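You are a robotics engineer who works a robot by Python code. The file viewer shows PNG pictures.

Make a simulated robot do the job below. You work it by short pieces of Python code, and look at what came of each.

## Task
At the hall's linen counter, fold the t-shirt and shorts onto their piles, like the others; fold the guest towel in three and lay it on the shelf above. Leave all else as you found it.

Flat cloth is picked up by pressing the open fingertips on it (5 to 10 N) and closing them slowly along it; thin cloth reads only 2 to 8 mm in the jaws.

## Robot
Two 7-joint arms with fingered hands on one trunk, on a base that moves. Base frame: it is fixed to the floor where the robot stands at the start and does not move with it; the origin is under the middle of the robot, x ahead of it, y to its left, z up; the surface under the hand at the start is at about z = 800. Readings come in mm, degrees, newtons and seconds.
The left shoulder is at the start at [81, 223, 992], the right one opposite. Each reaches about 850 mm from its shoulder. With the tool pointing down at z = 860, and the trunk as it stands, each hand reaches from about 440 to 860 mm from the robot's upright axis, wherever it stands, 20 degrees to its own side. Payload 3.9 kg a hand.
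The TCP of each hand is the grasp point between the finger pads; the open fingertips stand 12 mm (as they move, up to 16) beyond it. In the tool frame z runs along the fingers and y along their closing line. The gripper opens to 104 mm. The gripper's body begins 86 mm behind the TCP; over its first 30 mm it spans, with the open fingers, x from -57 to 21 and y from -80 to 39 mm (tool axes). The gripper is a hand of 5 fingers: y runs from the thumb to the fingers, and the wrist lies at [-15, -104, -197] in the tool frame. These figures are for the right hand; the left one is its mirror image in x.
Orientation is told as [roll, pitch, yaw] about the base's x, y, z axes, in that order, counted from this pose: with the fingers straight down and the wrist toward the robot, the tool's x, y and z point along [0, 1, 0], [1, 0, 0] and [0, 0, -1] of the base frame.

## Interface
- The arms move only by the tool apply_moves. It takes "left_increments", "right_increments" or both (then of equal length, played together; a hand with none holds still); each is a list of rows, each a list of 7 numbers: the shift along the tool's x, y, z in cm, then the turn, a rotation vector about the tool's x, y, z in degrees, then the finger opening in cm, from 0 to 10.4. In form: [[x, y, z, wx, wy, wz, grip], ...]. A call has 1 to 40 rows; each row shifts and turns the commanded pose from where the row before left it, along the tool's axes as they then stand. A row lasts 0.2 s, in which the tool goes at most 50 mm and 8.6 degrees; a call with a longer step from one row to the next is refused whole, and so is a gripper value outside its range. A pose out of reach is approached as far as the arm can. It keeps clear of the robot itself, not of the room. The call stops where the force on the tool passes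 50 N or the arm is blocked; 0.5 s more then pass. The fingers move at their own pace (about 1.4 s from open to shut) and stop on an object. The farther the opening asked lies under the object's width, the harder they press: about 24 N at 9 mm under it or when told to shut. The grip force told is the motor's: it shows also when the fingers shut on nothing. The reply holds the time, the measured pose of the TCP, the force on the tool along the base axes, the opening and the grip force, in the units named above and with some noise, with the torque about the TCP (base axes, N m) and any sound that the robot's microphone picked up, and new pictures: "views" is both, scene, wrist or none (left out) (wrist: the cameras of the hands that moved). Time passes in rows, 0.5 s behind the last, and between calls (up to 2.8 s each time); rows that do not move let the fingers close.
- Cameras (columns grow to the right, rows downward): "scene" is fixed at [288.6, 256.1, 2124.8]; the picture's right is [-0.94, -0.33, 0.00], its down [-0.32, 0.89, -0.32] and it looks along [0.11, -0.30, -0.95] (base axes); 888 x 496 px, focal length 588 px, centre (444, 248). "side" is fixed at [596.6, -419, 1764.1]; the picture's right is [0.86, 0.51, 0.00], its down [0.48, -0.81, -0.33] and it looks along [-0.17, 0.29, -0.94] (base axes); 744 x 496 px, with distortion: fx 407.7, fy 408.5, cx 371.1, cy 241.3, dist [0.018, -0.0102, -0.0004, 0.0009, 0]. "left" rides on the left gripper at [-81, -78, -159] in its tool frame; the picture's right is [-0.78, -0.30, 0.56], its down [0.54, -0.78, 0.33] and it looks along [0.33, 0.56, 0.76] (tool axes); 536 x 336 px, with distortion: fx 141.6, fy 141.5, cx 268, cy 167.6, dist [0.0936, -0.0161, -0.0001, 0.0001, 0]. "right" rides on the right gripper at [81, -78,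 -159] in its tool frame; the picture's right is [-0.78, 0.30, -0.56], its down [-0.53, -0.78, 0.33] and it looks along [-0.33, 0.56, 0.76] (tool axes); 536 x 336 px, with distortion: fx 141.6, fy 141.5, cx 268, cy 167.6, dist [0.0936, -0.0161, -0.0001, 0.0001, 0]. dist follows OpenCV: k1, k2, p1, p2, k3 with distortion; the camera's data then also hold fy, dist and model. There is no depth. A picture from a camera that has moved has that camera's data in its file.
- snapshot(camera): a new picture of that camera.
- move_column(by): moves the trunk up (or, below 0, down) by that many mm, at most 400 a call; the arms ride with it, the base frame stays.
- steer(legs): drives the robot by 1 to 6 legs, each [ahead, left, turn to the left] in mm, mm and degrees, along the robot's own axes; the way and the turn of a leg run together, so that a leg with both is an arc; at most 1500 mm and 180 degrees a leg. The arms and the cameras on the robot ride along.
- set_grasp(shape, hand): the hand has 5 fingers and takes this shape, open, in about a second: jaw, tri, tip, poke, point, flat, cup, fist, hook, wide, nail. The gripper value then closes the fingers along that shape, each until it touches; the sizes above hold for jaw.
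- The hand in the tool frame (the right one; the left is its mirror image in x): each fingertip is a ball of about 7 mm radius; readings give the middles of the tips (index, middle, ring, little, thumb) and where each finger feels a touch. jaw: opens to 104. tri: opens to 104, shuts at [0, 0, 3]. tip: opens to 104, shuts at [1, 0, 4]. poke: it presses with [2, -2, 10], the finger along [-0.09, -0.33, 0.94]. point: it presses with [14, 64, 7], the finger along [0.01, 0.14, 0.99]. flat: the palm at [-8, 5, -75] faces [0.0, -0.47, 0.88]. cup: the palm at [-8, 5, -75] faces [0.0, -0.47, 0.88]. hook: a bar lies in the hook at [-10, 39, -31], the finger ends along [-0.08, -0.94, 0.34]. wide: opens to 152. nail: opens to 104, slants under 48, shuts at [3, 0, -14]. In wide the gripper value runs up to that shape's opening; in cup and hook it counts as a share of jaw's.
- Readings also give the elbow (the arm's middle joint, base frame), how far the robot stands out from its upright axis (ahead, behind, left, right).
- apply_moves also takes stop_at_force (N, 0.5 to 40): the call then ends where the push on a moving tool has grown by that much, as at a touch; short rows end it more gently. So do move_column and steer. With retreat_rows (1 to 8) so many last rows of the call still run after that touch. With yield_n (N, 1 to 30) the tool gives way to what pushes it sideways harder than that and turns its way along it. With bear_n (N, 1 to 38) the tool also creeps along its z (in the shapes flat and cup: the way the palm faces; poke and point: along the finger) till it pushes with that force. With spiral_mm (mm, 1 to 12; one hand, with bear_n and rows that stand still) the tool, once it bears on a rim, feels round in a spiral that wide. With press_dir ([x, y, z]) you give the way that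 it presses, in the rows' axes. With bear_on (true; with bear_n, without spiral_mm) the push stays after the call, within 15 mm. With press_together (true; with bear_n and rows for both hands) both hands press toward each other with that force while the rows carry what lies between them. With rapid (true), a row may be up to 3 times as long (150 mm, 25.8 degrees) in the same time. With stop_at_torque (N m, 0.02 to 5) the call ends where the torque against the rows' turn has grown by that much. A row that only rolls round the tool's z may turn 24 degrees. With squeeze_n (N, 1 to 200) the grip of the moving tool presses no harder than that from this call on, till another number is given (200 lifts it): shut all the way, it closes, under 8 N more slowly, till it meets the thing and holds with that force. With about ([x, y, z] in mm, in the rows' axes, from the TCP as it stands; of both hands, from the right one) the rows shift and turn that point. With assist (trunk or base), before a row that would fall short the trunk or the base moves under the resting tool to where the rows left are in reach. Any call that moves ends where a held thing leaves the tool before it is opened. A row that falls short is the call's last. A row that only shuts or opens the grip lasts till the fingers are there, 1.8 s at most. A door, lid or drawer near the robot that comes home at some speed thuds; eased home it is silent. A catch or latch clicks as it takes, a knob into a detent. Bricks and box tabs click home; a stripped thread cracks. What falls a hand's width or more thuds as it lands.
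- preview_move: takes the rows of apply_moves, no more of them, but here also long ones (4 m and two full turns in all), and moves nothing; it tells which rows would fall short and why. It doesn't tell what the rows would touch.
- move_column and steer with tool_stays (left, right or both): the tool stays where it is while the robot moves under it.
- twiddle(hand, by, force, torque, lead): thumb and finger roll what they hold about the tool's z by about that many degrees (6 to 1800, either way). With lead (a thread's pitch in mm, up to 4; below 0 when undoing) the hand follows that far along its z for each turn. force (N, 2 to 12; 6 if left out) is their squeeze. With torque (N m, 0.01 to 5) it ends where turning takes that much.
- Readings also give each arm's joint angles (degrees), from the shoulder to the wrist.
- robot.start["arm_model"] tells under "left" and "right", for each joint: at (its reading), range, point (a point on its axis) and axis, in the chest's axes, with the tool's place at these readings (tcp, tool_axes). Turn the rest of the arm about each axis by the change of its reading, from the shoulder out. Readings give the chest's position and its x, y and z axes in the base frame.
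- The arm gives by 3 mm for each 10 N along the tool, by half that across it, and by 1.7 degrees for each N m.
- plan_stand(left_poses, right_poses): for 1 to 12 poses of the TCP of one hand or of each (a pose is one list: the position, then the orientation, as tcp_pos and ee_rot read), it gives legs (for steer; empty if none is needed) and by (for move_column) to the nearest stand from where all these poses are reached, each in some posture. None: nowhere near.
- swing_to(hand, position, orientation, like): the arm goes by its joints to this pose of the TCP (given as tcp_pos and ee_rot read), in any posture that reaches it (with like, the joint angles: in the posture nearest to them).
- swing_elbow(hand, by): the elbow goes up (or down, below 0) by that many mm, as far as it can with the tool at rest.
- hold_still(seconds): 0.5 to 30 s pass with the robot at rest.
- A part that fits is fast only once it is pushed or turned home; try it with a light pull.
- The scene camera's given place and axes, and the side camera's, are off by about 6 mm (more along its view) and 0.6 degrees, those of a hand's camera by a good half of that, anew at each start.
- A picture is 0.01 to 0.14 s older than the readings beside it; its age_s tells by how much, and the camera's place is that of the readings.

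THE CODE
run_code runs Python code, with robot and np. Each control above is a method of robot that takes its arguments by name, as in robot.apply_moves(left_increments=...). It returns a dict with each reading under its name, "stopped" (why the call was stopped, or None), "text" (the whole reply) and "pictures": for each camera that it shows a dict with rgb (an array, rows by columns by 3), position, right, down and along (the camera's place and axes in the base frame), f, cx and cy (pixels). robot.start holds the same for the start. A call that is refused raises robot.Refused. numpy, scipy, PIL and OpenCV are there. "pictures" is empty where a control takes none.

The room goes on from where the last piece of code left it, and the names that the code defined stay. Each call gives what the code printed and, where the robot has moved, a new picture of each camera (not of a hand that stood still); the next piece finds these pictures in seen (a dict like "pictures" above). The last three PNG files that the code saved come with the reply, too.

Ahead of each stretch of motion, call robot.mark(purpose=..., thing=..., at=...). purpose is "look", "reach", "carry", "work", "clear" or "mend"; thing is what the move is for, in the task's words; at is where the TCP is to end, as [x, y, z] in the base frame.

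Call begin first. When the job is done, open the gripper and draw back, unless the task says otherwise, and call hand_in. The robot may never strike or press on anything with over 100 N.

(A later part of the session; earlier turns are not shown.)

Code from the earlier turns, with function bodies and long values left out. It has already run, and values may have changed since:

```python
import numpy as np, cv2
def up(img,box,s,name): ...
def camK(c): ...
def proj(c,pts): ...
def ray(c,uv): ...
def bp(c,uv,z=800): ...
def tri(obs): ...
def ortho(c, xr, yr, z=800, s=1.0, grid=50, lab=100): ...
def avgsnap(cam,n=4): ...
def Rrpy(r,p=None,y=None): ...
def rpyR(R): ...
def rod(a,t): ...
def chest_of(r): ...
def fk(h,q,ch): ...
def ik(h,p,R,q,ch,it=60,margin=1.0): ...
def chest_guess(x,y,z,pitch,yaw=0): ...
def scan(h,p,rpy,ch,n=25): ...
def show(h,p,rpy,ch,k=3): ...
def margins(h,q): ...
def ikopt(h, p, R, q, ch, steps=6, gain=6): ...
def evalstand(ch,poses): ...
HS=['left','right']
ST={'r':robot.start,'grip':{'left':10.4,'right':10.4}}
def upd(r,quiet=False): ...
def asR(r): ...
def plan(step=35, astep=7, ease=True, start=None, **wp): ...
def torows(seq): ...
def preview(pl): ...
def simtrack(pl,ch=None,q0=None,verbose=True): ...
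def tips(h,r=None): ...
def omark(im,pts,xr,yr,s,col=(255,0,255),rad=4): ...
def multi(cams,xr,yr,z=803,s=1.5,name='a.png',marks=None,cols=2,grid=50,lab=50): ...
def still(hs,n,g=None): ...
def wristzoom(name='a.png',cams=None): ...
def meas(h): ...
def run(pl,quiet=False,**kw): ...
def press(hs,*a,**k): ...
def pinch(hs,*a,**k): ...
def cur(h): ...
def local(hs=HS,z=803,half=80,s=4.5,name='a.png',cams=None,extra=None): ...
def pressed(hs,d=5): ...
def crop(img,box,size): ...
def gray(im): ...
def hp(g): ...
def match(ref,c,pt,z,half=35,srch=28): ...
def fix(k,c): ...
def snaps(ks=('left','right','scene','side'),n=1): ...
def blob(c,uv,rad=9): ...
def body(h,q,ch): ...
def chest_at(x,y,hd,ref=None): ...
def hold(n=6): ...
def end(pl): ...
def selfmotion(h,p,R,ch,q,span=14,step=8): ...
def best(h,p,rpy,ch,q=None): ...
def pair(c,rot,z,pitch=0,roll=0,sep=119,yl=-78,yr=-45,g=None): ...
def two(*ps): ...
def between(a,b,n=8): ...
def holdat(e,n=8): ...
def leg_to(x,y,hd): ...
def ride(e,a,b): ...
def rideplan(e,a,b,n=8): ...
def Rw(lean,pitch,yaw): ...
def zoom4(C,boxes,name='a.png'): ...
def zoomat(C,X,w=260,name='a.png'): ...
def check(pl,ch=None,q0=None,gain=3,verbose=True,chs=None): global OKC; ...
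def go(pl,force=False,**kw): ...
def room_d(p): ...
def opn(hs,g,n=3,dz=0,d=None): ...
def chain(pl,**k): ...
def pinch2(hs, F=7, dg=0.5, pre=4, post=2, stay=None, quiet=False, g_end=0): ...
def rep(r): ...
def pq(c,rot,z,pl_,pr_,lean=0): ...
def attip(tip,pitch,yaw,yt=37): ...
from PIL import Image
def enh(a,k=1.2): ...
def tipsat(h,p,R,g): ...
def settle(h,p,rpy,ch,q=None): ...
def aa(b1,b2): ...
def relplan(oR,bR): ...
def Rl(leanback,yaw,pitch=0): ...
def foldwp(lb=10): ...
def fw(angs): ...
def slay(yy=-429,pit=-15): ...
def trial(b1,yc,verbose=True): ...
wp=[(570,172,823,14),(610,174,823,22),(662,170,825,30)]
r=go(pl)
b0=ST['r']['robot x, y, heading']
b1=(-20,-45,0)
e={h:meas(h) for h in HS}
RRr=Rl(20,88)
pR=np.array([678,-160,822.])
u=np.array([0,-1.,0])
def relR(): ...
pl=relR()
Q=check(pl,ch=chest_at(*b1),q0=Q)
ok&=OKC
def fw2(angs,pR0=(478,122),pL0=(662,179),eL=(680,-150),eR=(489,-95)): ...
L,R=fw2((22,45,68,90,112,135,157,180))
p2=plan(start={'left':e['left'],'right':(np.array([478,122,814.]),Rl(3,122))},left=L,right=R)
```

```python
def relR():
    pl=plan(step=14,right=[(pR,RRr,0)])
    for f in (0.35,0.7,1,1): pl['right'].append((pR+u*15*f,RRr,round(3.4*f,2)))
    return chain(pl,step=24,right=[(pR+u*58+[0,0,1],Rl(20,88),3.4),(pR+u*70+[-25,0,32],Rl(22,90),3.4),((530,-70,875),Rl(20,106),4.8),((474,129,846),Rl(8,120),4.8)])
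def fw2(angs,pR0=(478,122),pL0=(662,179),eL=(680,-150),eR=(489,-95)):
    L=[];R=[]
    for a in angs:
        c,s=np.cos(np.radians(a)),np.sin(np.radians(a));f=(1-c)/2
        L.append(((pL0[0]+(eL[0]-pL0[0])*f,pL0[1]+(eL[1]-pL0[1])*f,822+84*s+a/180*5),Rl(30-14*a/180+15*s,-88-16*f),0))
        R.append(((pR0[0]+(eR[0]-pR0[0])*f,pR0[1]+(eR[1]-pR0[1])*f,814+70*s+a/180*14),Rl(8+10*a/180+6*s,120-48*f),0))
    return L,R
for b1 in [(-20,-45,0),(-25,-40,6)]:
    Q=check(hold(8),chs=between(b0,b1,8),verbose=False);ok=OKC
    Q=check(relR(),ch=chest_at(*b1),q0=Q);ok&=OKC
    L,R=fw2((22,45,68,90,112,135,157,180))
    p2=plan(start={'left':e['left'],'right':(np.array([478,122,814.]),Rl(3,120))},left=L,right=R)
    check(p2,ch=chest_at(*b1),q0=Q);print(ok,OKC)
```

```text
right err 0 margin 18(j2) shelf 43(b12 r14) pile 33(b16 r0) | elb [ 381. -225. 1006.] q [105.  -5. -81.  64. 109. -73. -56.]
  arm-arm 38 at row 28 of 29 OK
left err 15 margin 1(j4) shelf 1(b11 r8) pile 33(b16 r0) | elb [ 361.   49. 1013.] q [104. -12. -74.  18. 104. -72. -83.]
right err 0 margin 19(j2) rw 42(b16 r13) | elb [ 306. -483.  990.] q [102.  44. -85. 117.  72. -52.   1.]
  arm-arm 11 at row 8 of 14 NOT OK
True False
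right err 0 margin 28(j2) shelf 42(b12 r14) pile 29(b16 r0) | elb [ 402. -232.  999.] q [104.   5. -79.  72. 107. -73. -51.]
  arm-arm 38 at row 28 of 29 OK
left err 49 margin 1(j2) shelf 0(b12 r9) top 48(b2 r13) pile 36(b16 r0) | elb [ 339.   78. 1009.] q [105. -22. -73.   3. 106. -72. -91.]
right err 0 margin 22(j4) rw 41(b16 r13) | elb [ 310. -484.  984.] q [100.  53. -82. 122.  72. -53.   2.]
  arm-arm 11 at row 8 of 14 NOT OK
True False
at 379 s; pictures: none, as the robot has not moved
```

```python
RRr=Rl(31,88);pR=np.array([668,-160,823.])
def relR():
    pl=plan(step=14,right=[(pR,RRr,0)])
    for f in (0.35,0.7,1,1): pl['right'].append((pR+u*15*f,RRr,round(3.4*f,2)))
    return chain(pl,step=26,right=[(pR+u*56+[-2,0,1],Rl(31,86),3.4),(pR+u*66+[-30,0,34],Rl(28,88),3.4),((530,-70,878),Rl(20,100),4.8),((474,129,846),Rl(14,112),4.8)])
pl=relR()
Q=check(pl);ok=OKC
def fw2(angs,pR0,pL0,eL,eR,y0=112):
    L=[];R=[]
    for a in angs:
        c,s=np.cos(np.radians(a)),np.sin(np.radians(a));f=(1-c)/2
        L.append(((pL0[0]+(eL[0]-pL0[0])*f,pL0[1]+(eL[1]-pL0[1])*f,824+88*s+a/180*3),Rl(18+4*s,-88-8*f),0))
        R.append(((pR0[0]+(eR[0]-pR0[0])*f,pR0[1]+(eR[1]-pR0[1])*f,820+68*s+a/180*8),Rl(12+6*a/180+4*s,y0-(y0-72)*f),0))
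    return L,R
d=np.array([-95,80])
L,R=fw2((0,22,45,68,90,112,135,157,180),d+(478,122),d+(662,179),d+(680,-150),d+(489,-95))
p2=plan(start={'left':e['left'],'right':(np.array([478,122,814.]),Rl(10,112))},left=L,right=R)
check(p2,q0=Q);print(ok,OKC)
```

```text
right err 0 margin 24(j2)  | elb [ 296. -200.  999.] q [104.   1. -78.  58. 104. -73. -61.]
  arm-arm 41 at row 25 of 26 OK
left err 0 margin 21(j2) shelf 19(b11 r12) pile 44(b16 r1) | elb [298. 201. 995.] q [103.  -2. -79.  36. 104. -64. -68.]
right err 0 margin 19(j2) top 48(b2 r0) | elb [ 230. -409.  989.] q [102.  40. -85. 118.  69. -53.   6.]
  arm-arm 27 at row 17 of 18 OK
True True
at 379 s; pictures: none, as the robot has not moved
```

```python
robot.mark(purpose="reach",thing="shorts",at=[474,129,846])
r=go(pl,quiet=True)
if r:
    C=snaps(['side','scene','right'],3)
    local(['right'],z=810,half=75,s=4,name='a.png',cams=C)
```

```text
right err 0 margin 24(j2)  | elb [ 296. -200.  999.] q [104.   1. -78.  58. 104. -73. -61.]
  arm-arm 41 at row 25 of 26 OK
preview 26 rows: every row is in reach
at 385 s; pictures: scene, right, side, a.png
```

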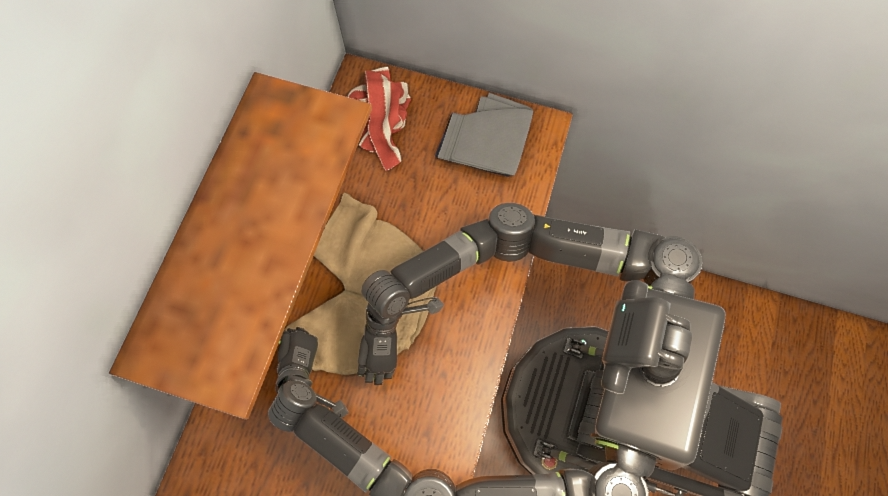

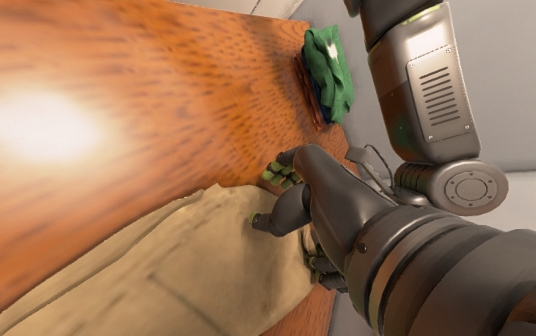

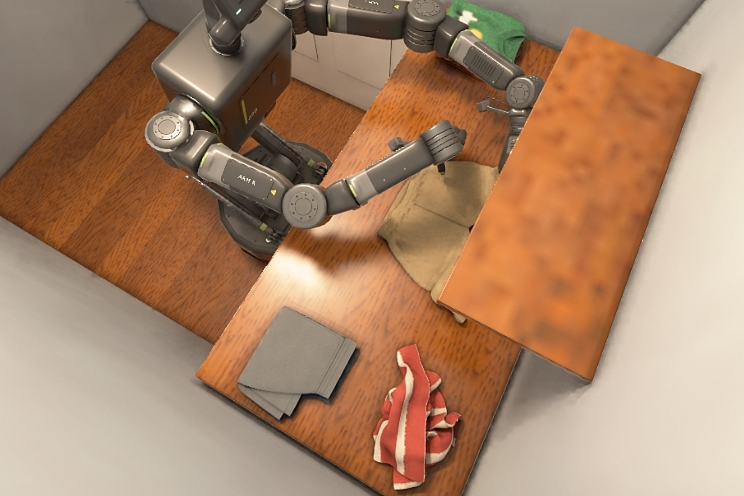

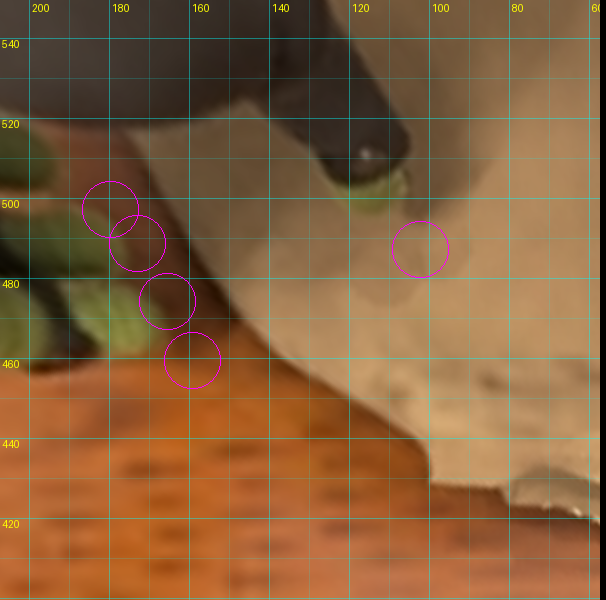

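```python
robot.mark(purpose="reach",thing="shorts",at=[476,124,813])
r=go(plan(step=22,right=[((476,125,821),Rl(5,114),4.8)]),force=True,quiet=True)
r=pinch2(['right'],F=8,pre=4,stay={'right':-0.5})
print(r['right_opening'])
if r['right_opening']>1.5:
    st=pressed(['right']);st['left']=meas('left');pR0=meas('right')[0];pL0=meas('left')[0]
    d=np.array([-95,80,0])
    pl=plan(step=16,start=st,left=[(pL0+d*0.15,Rl(28,-88),0),(pL0+d+[0,0,3],Rl(18,-88),0)],right=[(pR0+d*0.15+[0,0,12],Rl(7,114),0),(pR0+d+[0,0,14],Rl(12,114),0)])
    robot.mark(purpose="work",thing="shorts",at=list((pR0+d).round()))
    r=go(pl,force=True)
    C=snaps(['side','scene','right'],3)
    multi([C['scene'],C['side']],(290,690),(-200,320),z=808,s=1.5,cols=2,grid=50,lab=50)
```

```text
right err 0 margin 18(j2)  | elb [ 293. -165.  971.] q [ 98.  -5. -68.  44. 100. -84. -68.]
  arm-arm 43 at row 0 of 2 OK
preview 2 rows: every row is in reach
t 390.6 stopped: None base [-107.8, 13.1, -0.2]
  left [659.9, 181.0, 824.8] [30.1, -1.4, -88.3] F [-0.1, 0.2, -0.7] op 5.2 elb [276. 354. 987.] q [102.  26. -82.  42. 116. -58. -91.]
  right [480.7, 116.3, 812.5] [-4.8, 1.7, 113.8] F [-0.9, 2.4, 6.6] op 12.1 elb [ 292. -174.  972.] q [ 99.  -4. -72.  44. 104. -82. -70.]
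12.1
left err 0 margin 42(j4) pile 39(b16 r7) | elb [225. 442. 977.] q [ 99.  43. -74.  63. 112. -71. -79.]
right err 0 margin 19(j2) top 47(b2 r0) | elb [ 294. -176.  999.] q [104.  -4. -83.  70. 102. -66. -47.]
  arm-arm 57 at row 2 of 11 OK
preview 11 rows: every row is in reach
t 393.9 stopped: None base [-107.8, 13.1, -0.2]
  left [566.0, 260.0, 831.1] [18.0, -0.2, -88.1] F [-0.7, 0.5, -1.1] op 5.2 elb [225. 445. 999.] q [105.  44. -86.  63. 119. -67. -80.]
  right [384.7, 193.5, 826.3] [-10.7, 5.3, 113.5] F [0.2, -0.1, -0.5] op 8.6 elb [ 295. -179. 1014.] q [107.  -3. -87.  71. 106. -63. -47.]
at 394 s; pictures: scene, right, left, side, a.png
```

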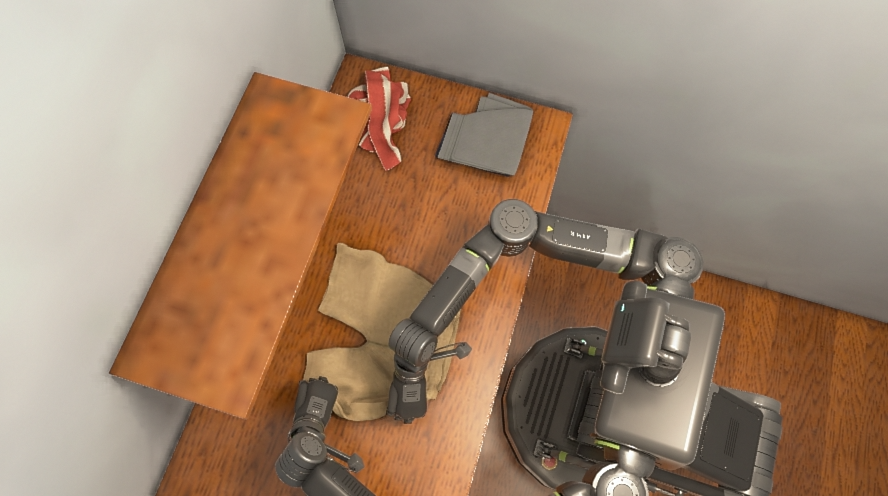

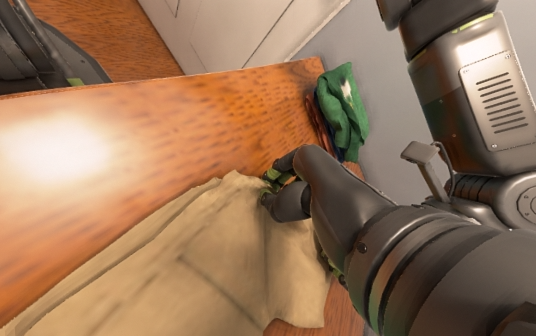

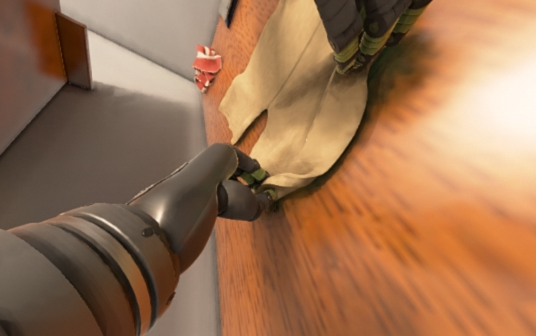

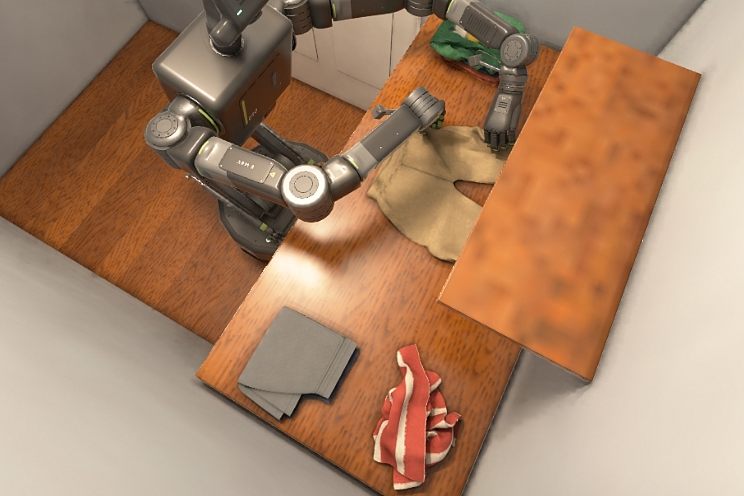

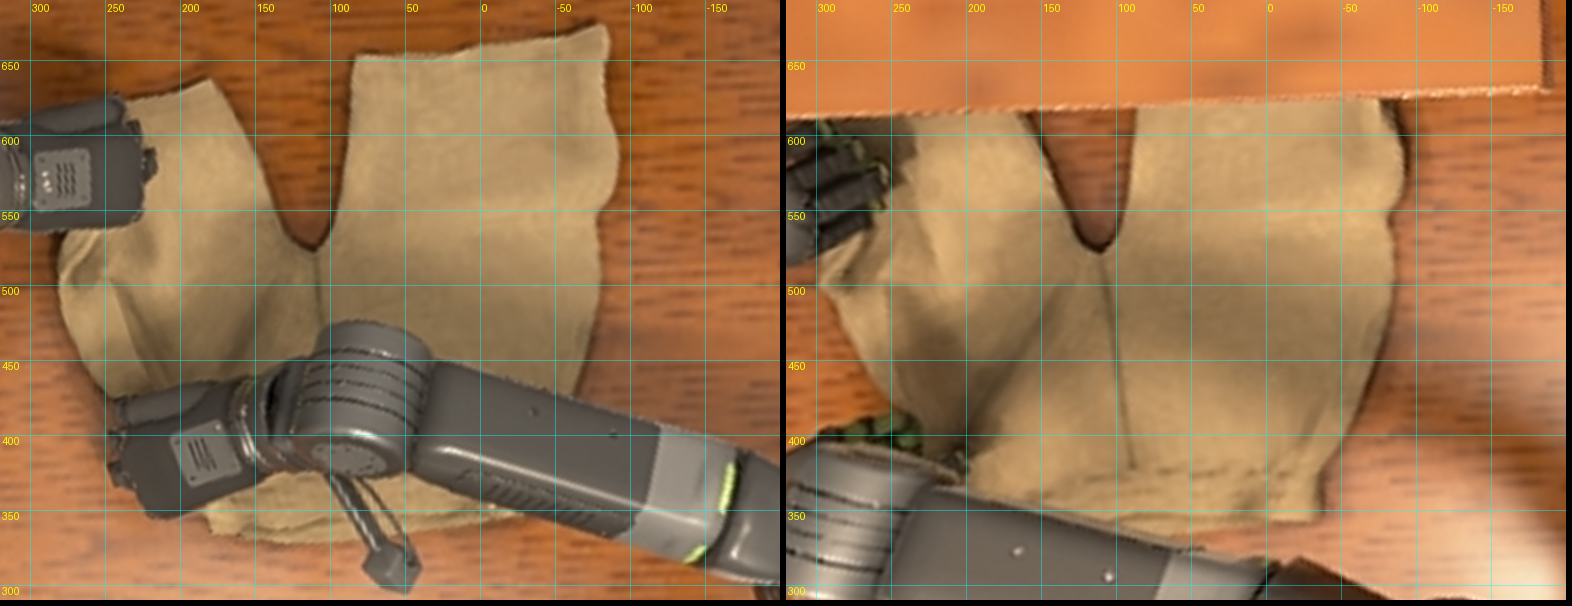

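```python
O=np.array([378,89.]);ax=np.array([0.989,0.151]);lt=np.array([-0.151,0.989])
def W(s,t,z): return np.r_[O+s*ax+t*lt,z]
def fw3(angs):
    L=[];R=[]
    for a in angs:
        c,s=np.cos(np.radians(a)),np.sin(np.radians(a));f=(1-c)/2
        L.append((W(214+8*min(1,a/60),145+(-166-145)*f,831+85*s-a/180*4),Rl(18+4*s+3*f,-88+3*f),0))
        R.append((W(23+3*f,102+(-104-102)*f,826+66*s+a/180*2),Rl(12+4*a/180+4*s,114-32*f),0))
    return L,R
L,R=fw3((22,45,68,90,112,132,152))
pl=plan(step=24,left=L,right=R)
robot.mark(purpose="work",thing="shorts",at=list(np.round(R[-1][0])))
r=go(pl)
if r:
    print(r['left_opening'],r['right_opening'])
    C=snaps(['right','side','left','scene'],3)
    multi([C['side'],C['scene'],C['left'],C['right']],(300,700),(-130,200),z=812,s=1.5,cols=4,grid=50,lab=50)
```

```text
left err 0 margin 29(j2) shelf 16(b11 r10) | elb [ 301.  249. 1007.] q [106.   6. -79.  44. 100. -58. -59.]
right err 0 margin 21(j2)  | elb [ 249. -382. 1009.] q [106.  34. -83. 106.  87. -56. -16.]
  arm-arm 20 at row 16 of 17 OK
preview 17 rows: every row is in reach
t 398.6 stopped: None base [-107.8, 13.1, -0.2]
  left [621.9, -23.8, 865.6] [22.7, -1.9, -85.4] F [-0.2, 0.4, 0.8] op 5.2 elb [ 301.  249. 1025.] q [109.   7. -89.  44. 111. -54. -61.]
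  right [418.5, 4.2, 857.7] [-17.2, -1.9, 84.2] F [0.0, 0.0, -0.3] op 8.0 elb [ 248. -381. 1029.] q [111.  34. -89. 106.  90. -51. -16.]
5.2 8.0
at 399 s; pictures: scene, right, left, side
```

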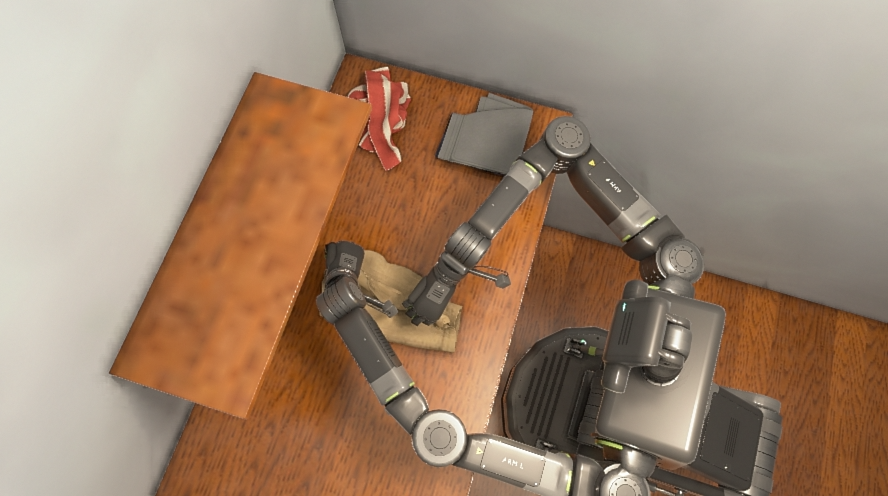

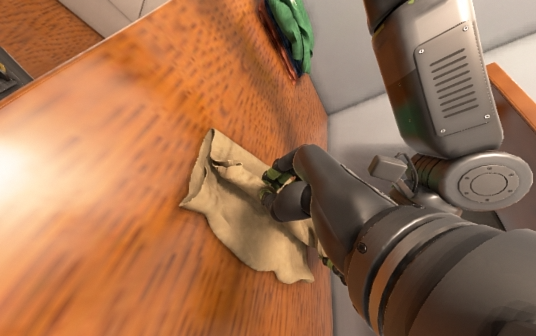

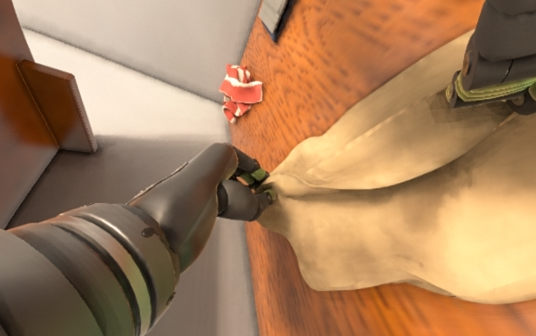

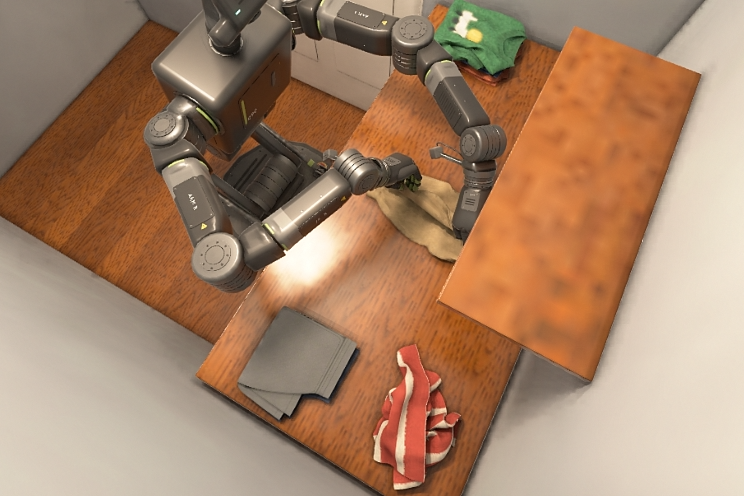

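```python
multi([C['side'],C['scene'],C['left'],C['right']],(300,700),(-130,200),z=812,s=1.25,cols=4,grid=50,lab=50)
im=Image.open('a.png');print(im.size);im.save('d.png')
```

```text
(1672, 506)
at 399 s; pictures: a.png, d.png
```

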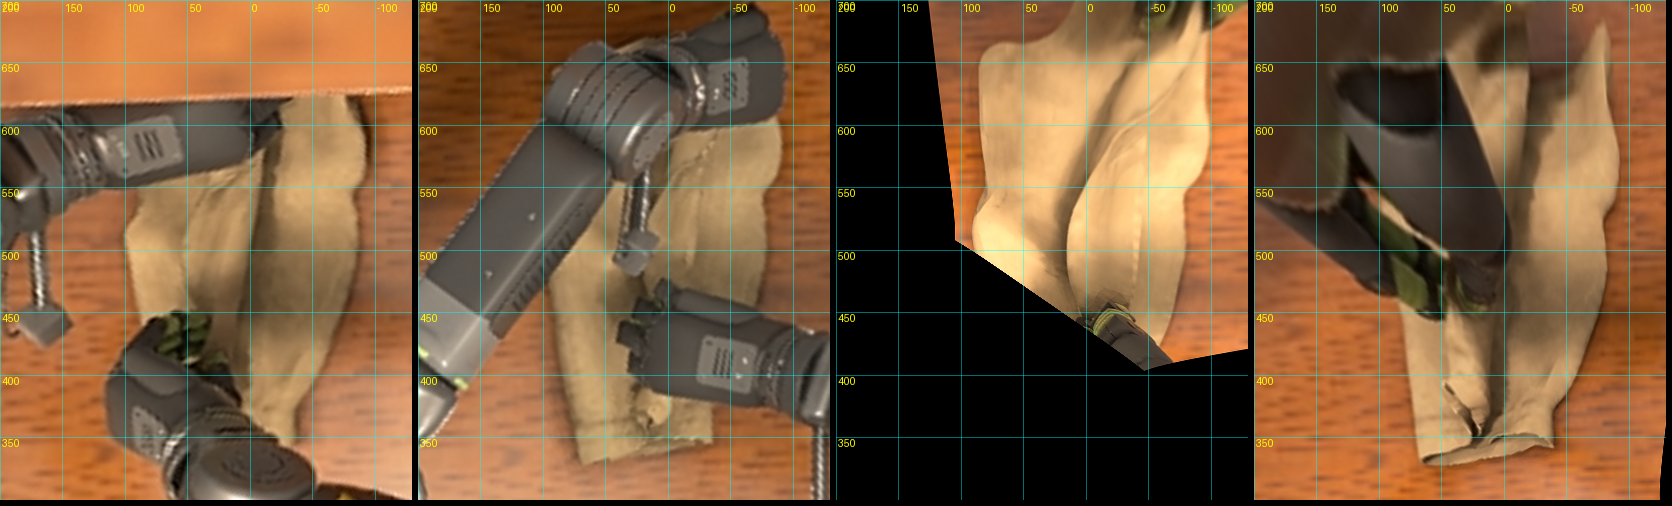

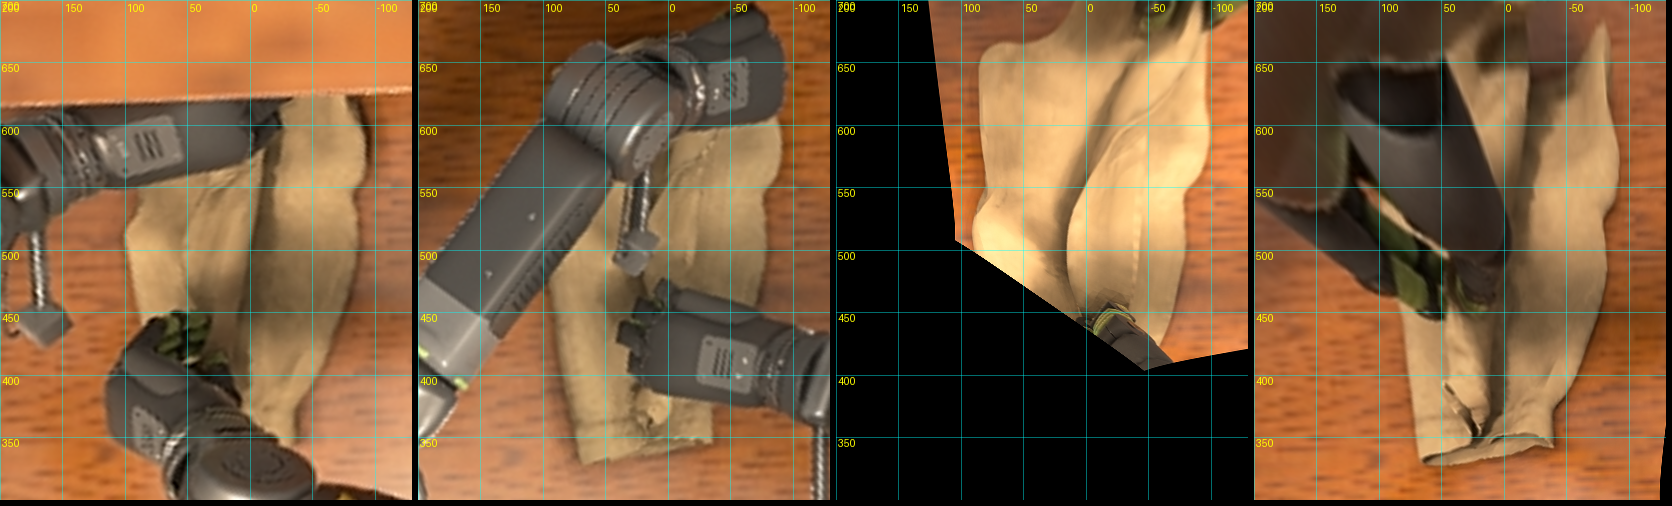

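```python
RL=Rl(20,-84,0);RR=Rl(14,86,-14)
pL=np.array([622,-33,827.]);pR=np.array([419,-7,829.])
pl=plan(step=15,left=[(pL,RL,0)],right=[(pR,RR,0)])
u=np.array([0.1,-1.,0])
for f in (0.35,0.7,1,1):
    pl['left'].append((pL+u*13*f+[0,0,1*f],RL,round(3.2*f,2)));pl['right'].append((pR+u*13*f+[0,0,1*f],RR,round(3.2*f,2)))
pl=chain(pl,step=16,left=[(pL+u*58+[-6,0,2],Rl(20,-80,-12),3.2),(pL+u*66+[-10,0,26],Rl(20,-76,-14),3.2),(pL+u*50+[-25,0,58],Rl(18,-72,-14),3.2)],
        right=[(pR+u*60+[-12,0,-3],Rl(12,84,-5),3.2),(pR+u*72+[-22,0,22],Rl(10,76,-5),3.2),(pR+u*66+[-45,0,52],Rl(8,66,-5),3.2)])
robot.mark(purpose="work",thing="shorts",at=list(pR))
r=go(pl)
if r:
    C=snaps(['right','side','left','scene'],3)
    multi([C['side'],C['scene'],C['left'],C['right']],(300,700),(-130,200),z=814,s=1.25,cols=4,grid=50,lab=50)
```

```text
left err 0 margin 23(j2) shelf 48(b11 r0) | elb [300. 266. 988.] q [102.  10. -77.  56.  99. -43. -41.]
right err 0 margin 25(j4)  | elb [ 189. -456.  999.] q [104.  51. -77. 119.  88. -56.   0.]
  arm-arm 19 at row 1 of 19 OK
preview 19 rows: every row is in reach
t 402.9 stopped: None base [-107.8, 13.1, -0.2]
  left [600.2, -82.7, 887.0] [17.8, -18.9, -77.3] F [-0.2, 0.3, 0.9] op 30.9 elb [ 299.  272. 1013.] q [107.  10. -88.  56. 110. -38. -43.]
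  right [379.7, -75.0, 880.4] [-7.1, -8.3, 67.1] F [0.0, 0.2, 0.1] op 32.0 elb [ 179. -459. 1023.] q [111.  52. -86. 118.  91. -51.   0.]
at 403 s; pictures: scene, right, left, side, a.png
```

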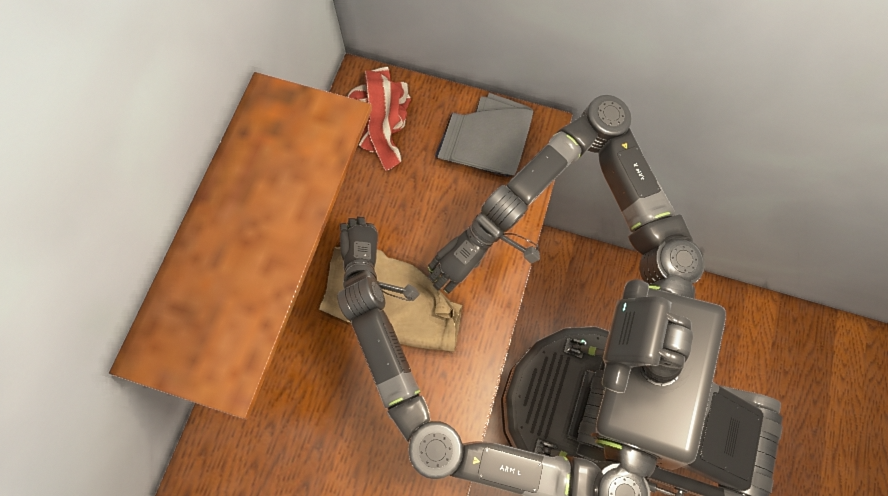

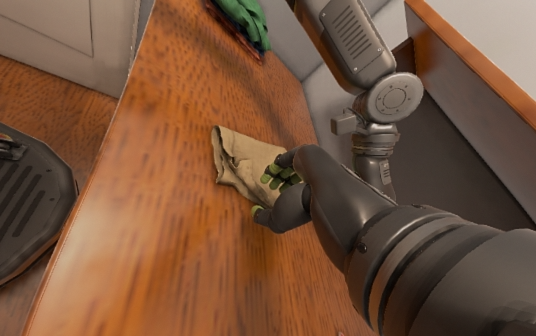

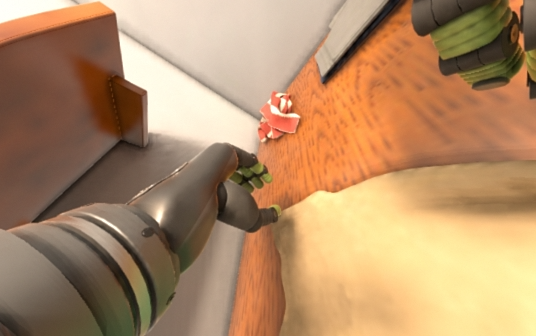

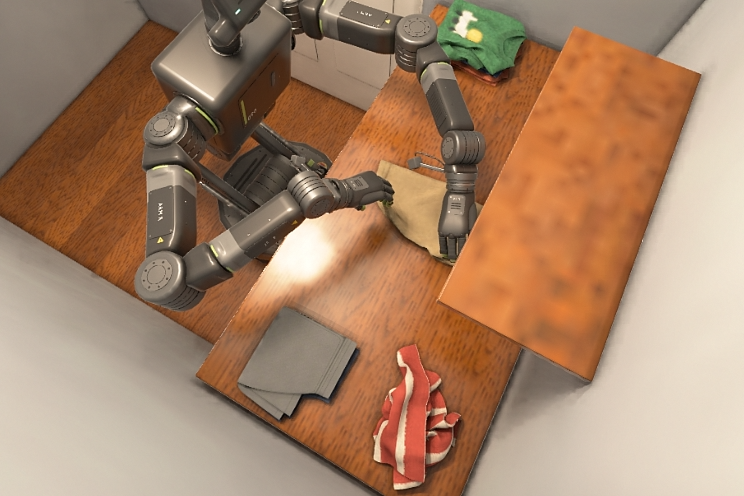

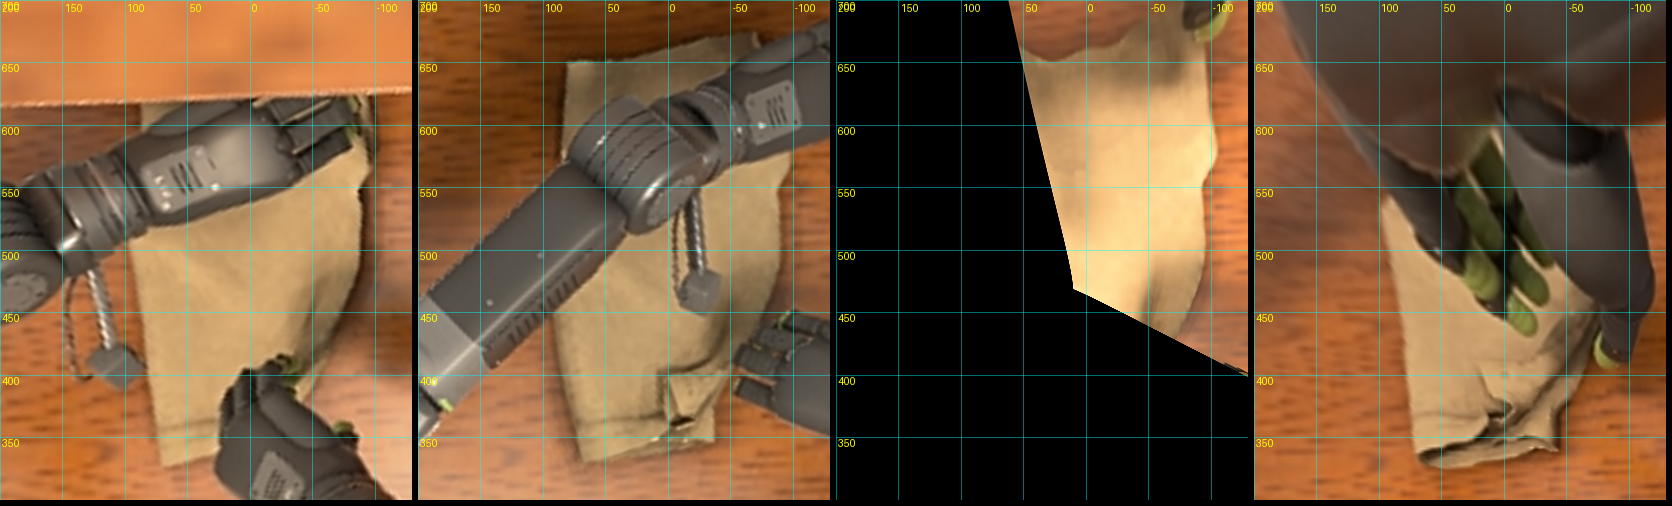

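```python
pl=plan(step=30,left=[((560,30,915),Rl(12,-62,-10),3.2),((520,230,925),Rl(0,-45,-10),3.2)],right=[((368,-40,875),Rl(4,45),5.2),((360,24,848),Rl(0,9),5.2)])
robot.mark(purpose="reach",thing="shorts",at=[360,24,848])
r=go(pl)
if r:
    C=snaps(['right','side','left','scene'],4)
    multi([C['side'],C['scene']],(300,700),(-130,130),z=814,s=2,cols=2,grid=50,lab=50)
    local(['right'],z=818,half=75,s=4.5,name='b.png',cams=C)
```

```text
left err 0 margin 35(j2)  | elb [ 181.  486. 1023.] q [111.  54. -81.  87. 102. -58. -12.]
right err 0 margin 21(j4)  | elb [ 273. -309. 1072.] q [118.  20. -95. 118.  65. -84.  92.]
  arm-arm 42 at row 0 of 13 OK
preview 13 rows: every row is in reach
t 406.6 stopped: None base [-107.8, 13.1, -0.2]
  left [517.2, 230.5, 923.4] [0.0, -10.0, -44.7] F [0.2, 0.5, 0.3] op 30.9 elb [ 170.  487. 1056.] q [122.  55. -98.  88. 110. -51. -14.]
  right [361.9, 23.5, 848.5] [-0.3, -0.5, 8.8] F [-0.1, 0.5, 0.7] op 50.0 elb [ 275. -305. 1066.] q [118.  20. -94. 118.  64. -85.  91.]
at 407 s; pictures: scene, right, left, side, a.png, b.png
```

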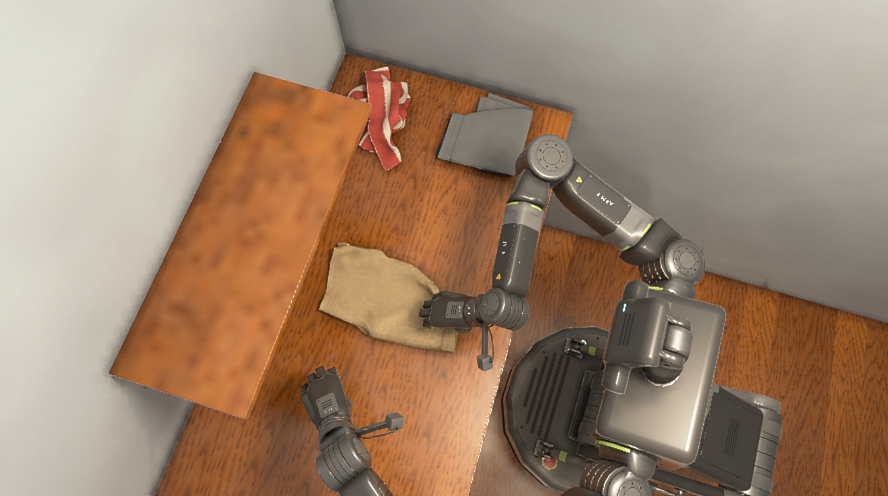

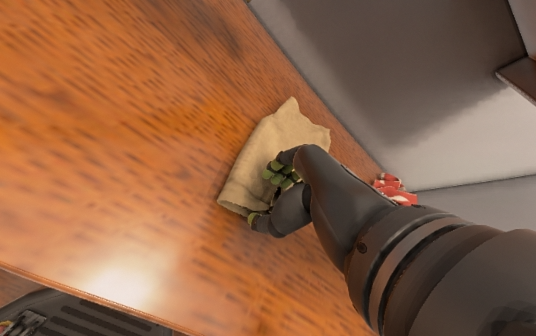

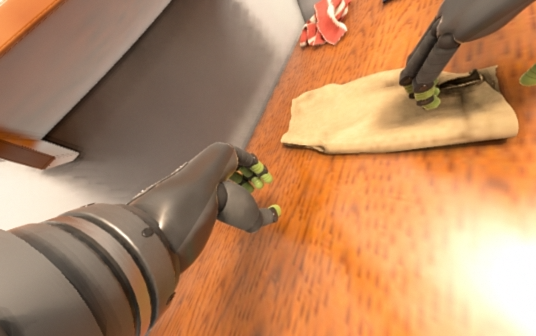

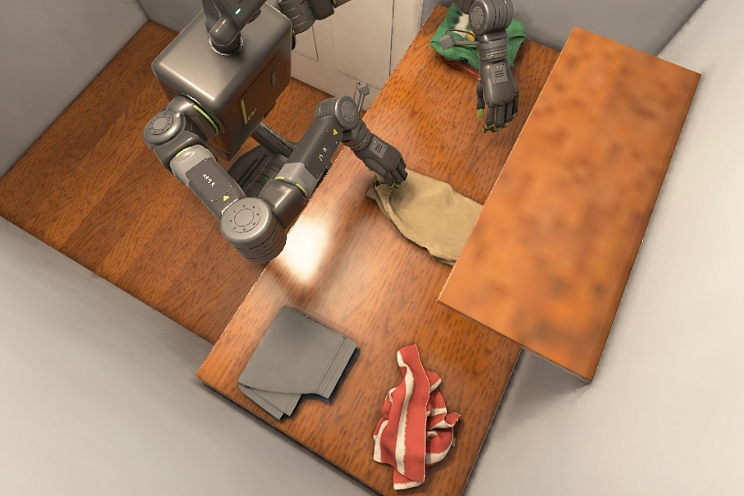

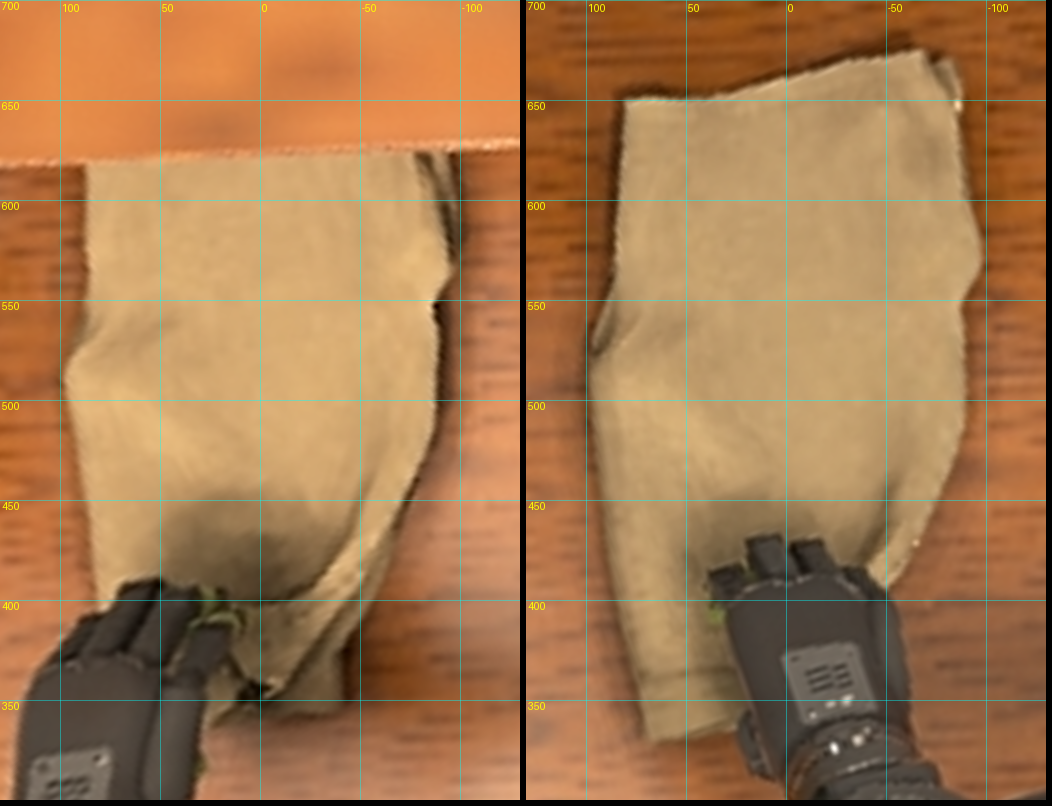

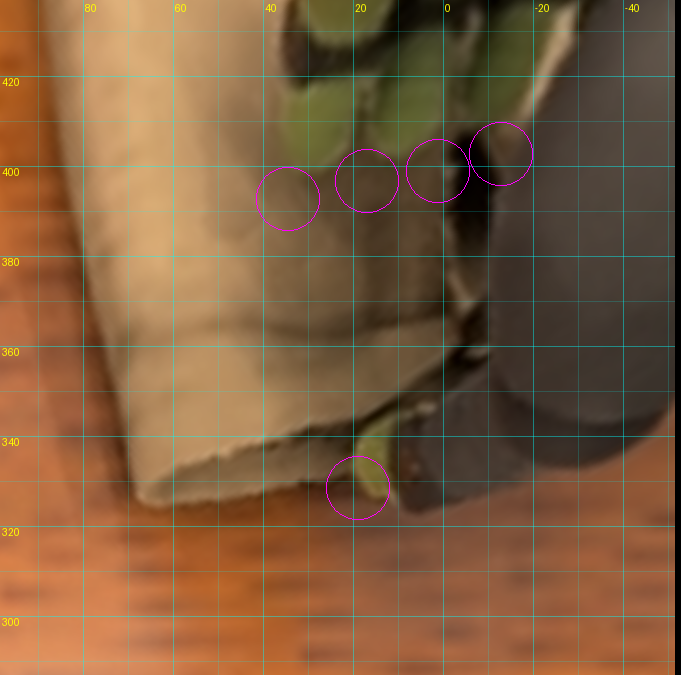

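```python
robot.mark(purpose="reach",thing="shorts",at=[356,26,814])
r=go(plan(step=22,right=[((356,26,822),Rl(0,9),5.4)]),force=True,quiet=True)
r=pinch(['right'],F=8)
print(r['right_opening'])
p0=meas('right')[0];a3=np.array([0.989,0.151,0])
def fw4(angs,D=280,H=112):
    return [(p0+a3*D*(1-np.cos(np.radians(a)))/2+[0,0,H*np.sin(np.radians(a))+a/180*22],(0,-a/180*18,9),0) for a in angs]
if r['right_opening']>2:
    pl=plan(step=24,start=pressed(['right']),right=fw4((20,45,68,90,112,132)))
    robot.mark(purpose="work",thing="shorts",at=list(np.round(pl['right'][-1][0])))
    r=go(pl,force=True)
    print(r['right_opening'])
    C=snaps(['right','side','left','scene'],3)
    multi([C['side'],C['scene']],(400,720),(-130,140),z=814,s=2,cols=2,grid=50,lab=50)
```

```text
right err 0 margin 25(j4)  | elb [ 276. -304. 1062.] q [117.  19. -98. 119.  61. -82.  94.]
  arm-arm 159 at row 0 of 2 OK
preview 2 rows: every row is in reach
t 411.6 stopped: None base [-107.8, 13.1, -0.2]
  left [519.4, 231.2, 923.4] [0.0, -10.0, -44.8] F [0.0, 0.0, 0.8] op 30.9 elb [ 173.  485. 1056.] q [122.  54. -98.  88. 110. -51. -14.]
  right [354.4, 27.0, 815.7] [0.2, -0.3, 8.8] F [0.0, -1.4, 10.4] op 10.0 elb [ 280. -301. 1046.] q [113.  19. -96. 119.  59. -84.  94.]
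10.0
right err 0 margin 24(j4)  | elb [ 288. -236. 1062.] q [116.   7. -92.  71.  58. -66.  63.]
  arm-arm 81 at row 14 of 15 OK
preview 15 rows: every row is in reach
t 415.3 stopped: None base [-107.8, 13.1, -0.2]
  left [518.3, 229.9, 922.3] [0.0, -10.0, -44.8] F [0.4, -0.3, -0.3] op 30.9 elb [ 170.  484. 1057.] q [122.  54. -98.  88. 110. -51. -14.]
  right [585.9, 64.8, 911.9] [-0.2, -12.6, 9.4] F [0.2, 0.1, -0.2] op 2.5 elb [ 287. -232. 1060.] q [116.   6. -93.  70.  59. -65.  62.]
2.5
at 415 s; pictures: scene, right, side, a.png
```

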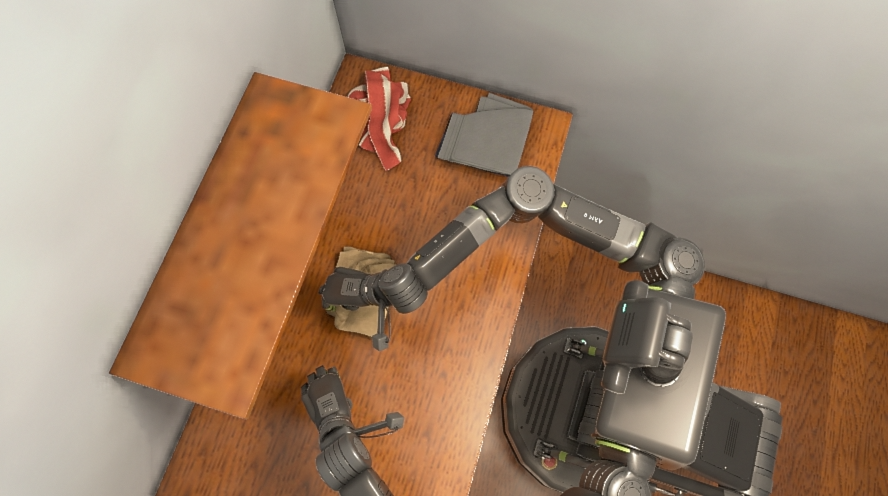

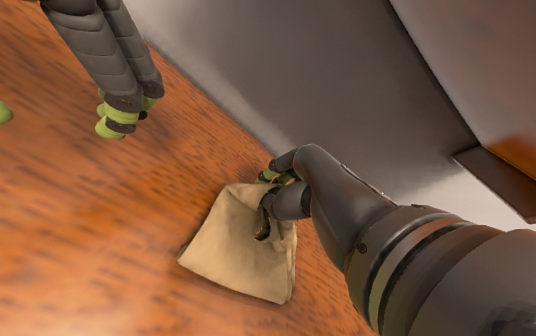

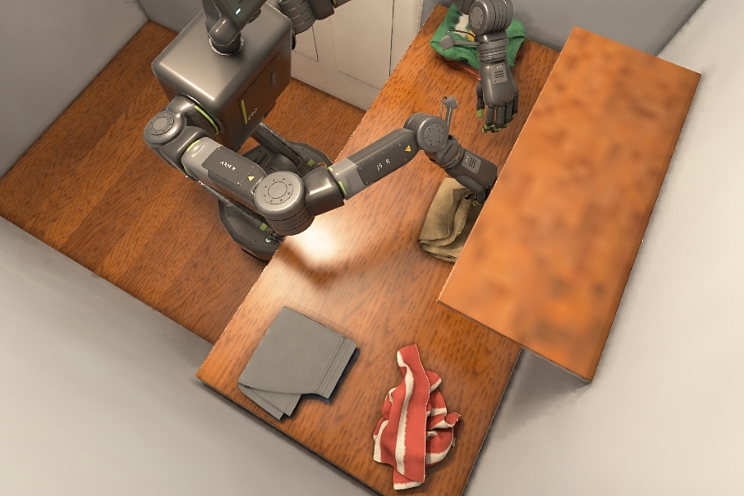

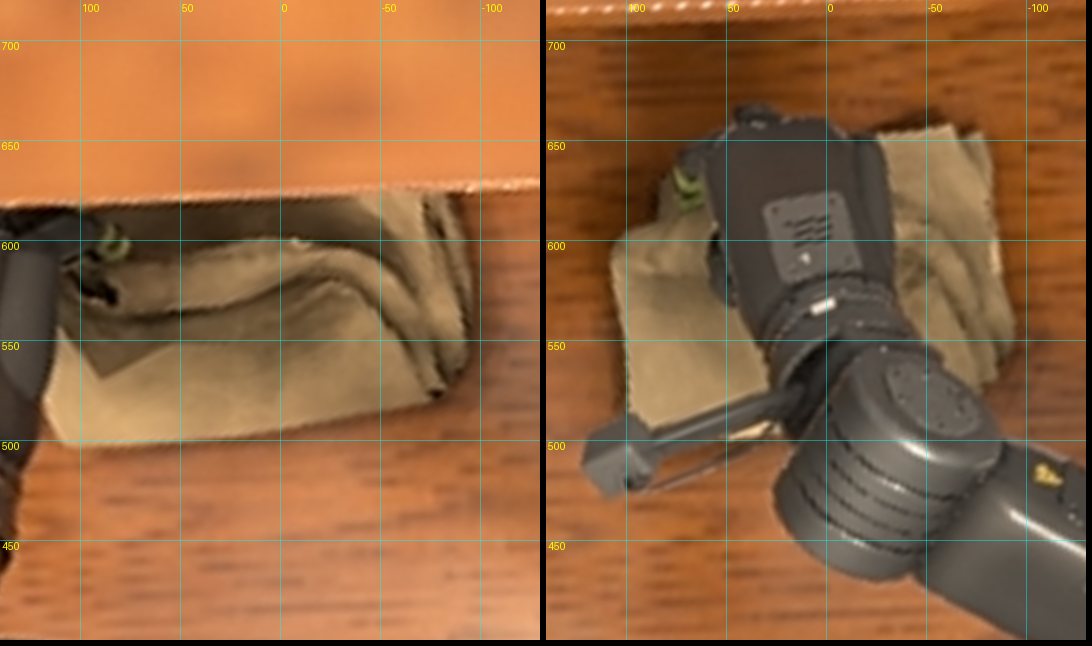

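```python
C=snaps(['right','side','left','scene'],6)
out=Image.new('RGB',(1700,750))
out.paste(crop(C['right']['rgb'],(165,150,315,315),(682,750)),(0,0))
out.paste(crop(C['left']['rgb'],(250,40,420,190),(850,750)),(700,0));out.save('b.png')
```

```text
at 415 s; pictures: b.png
```

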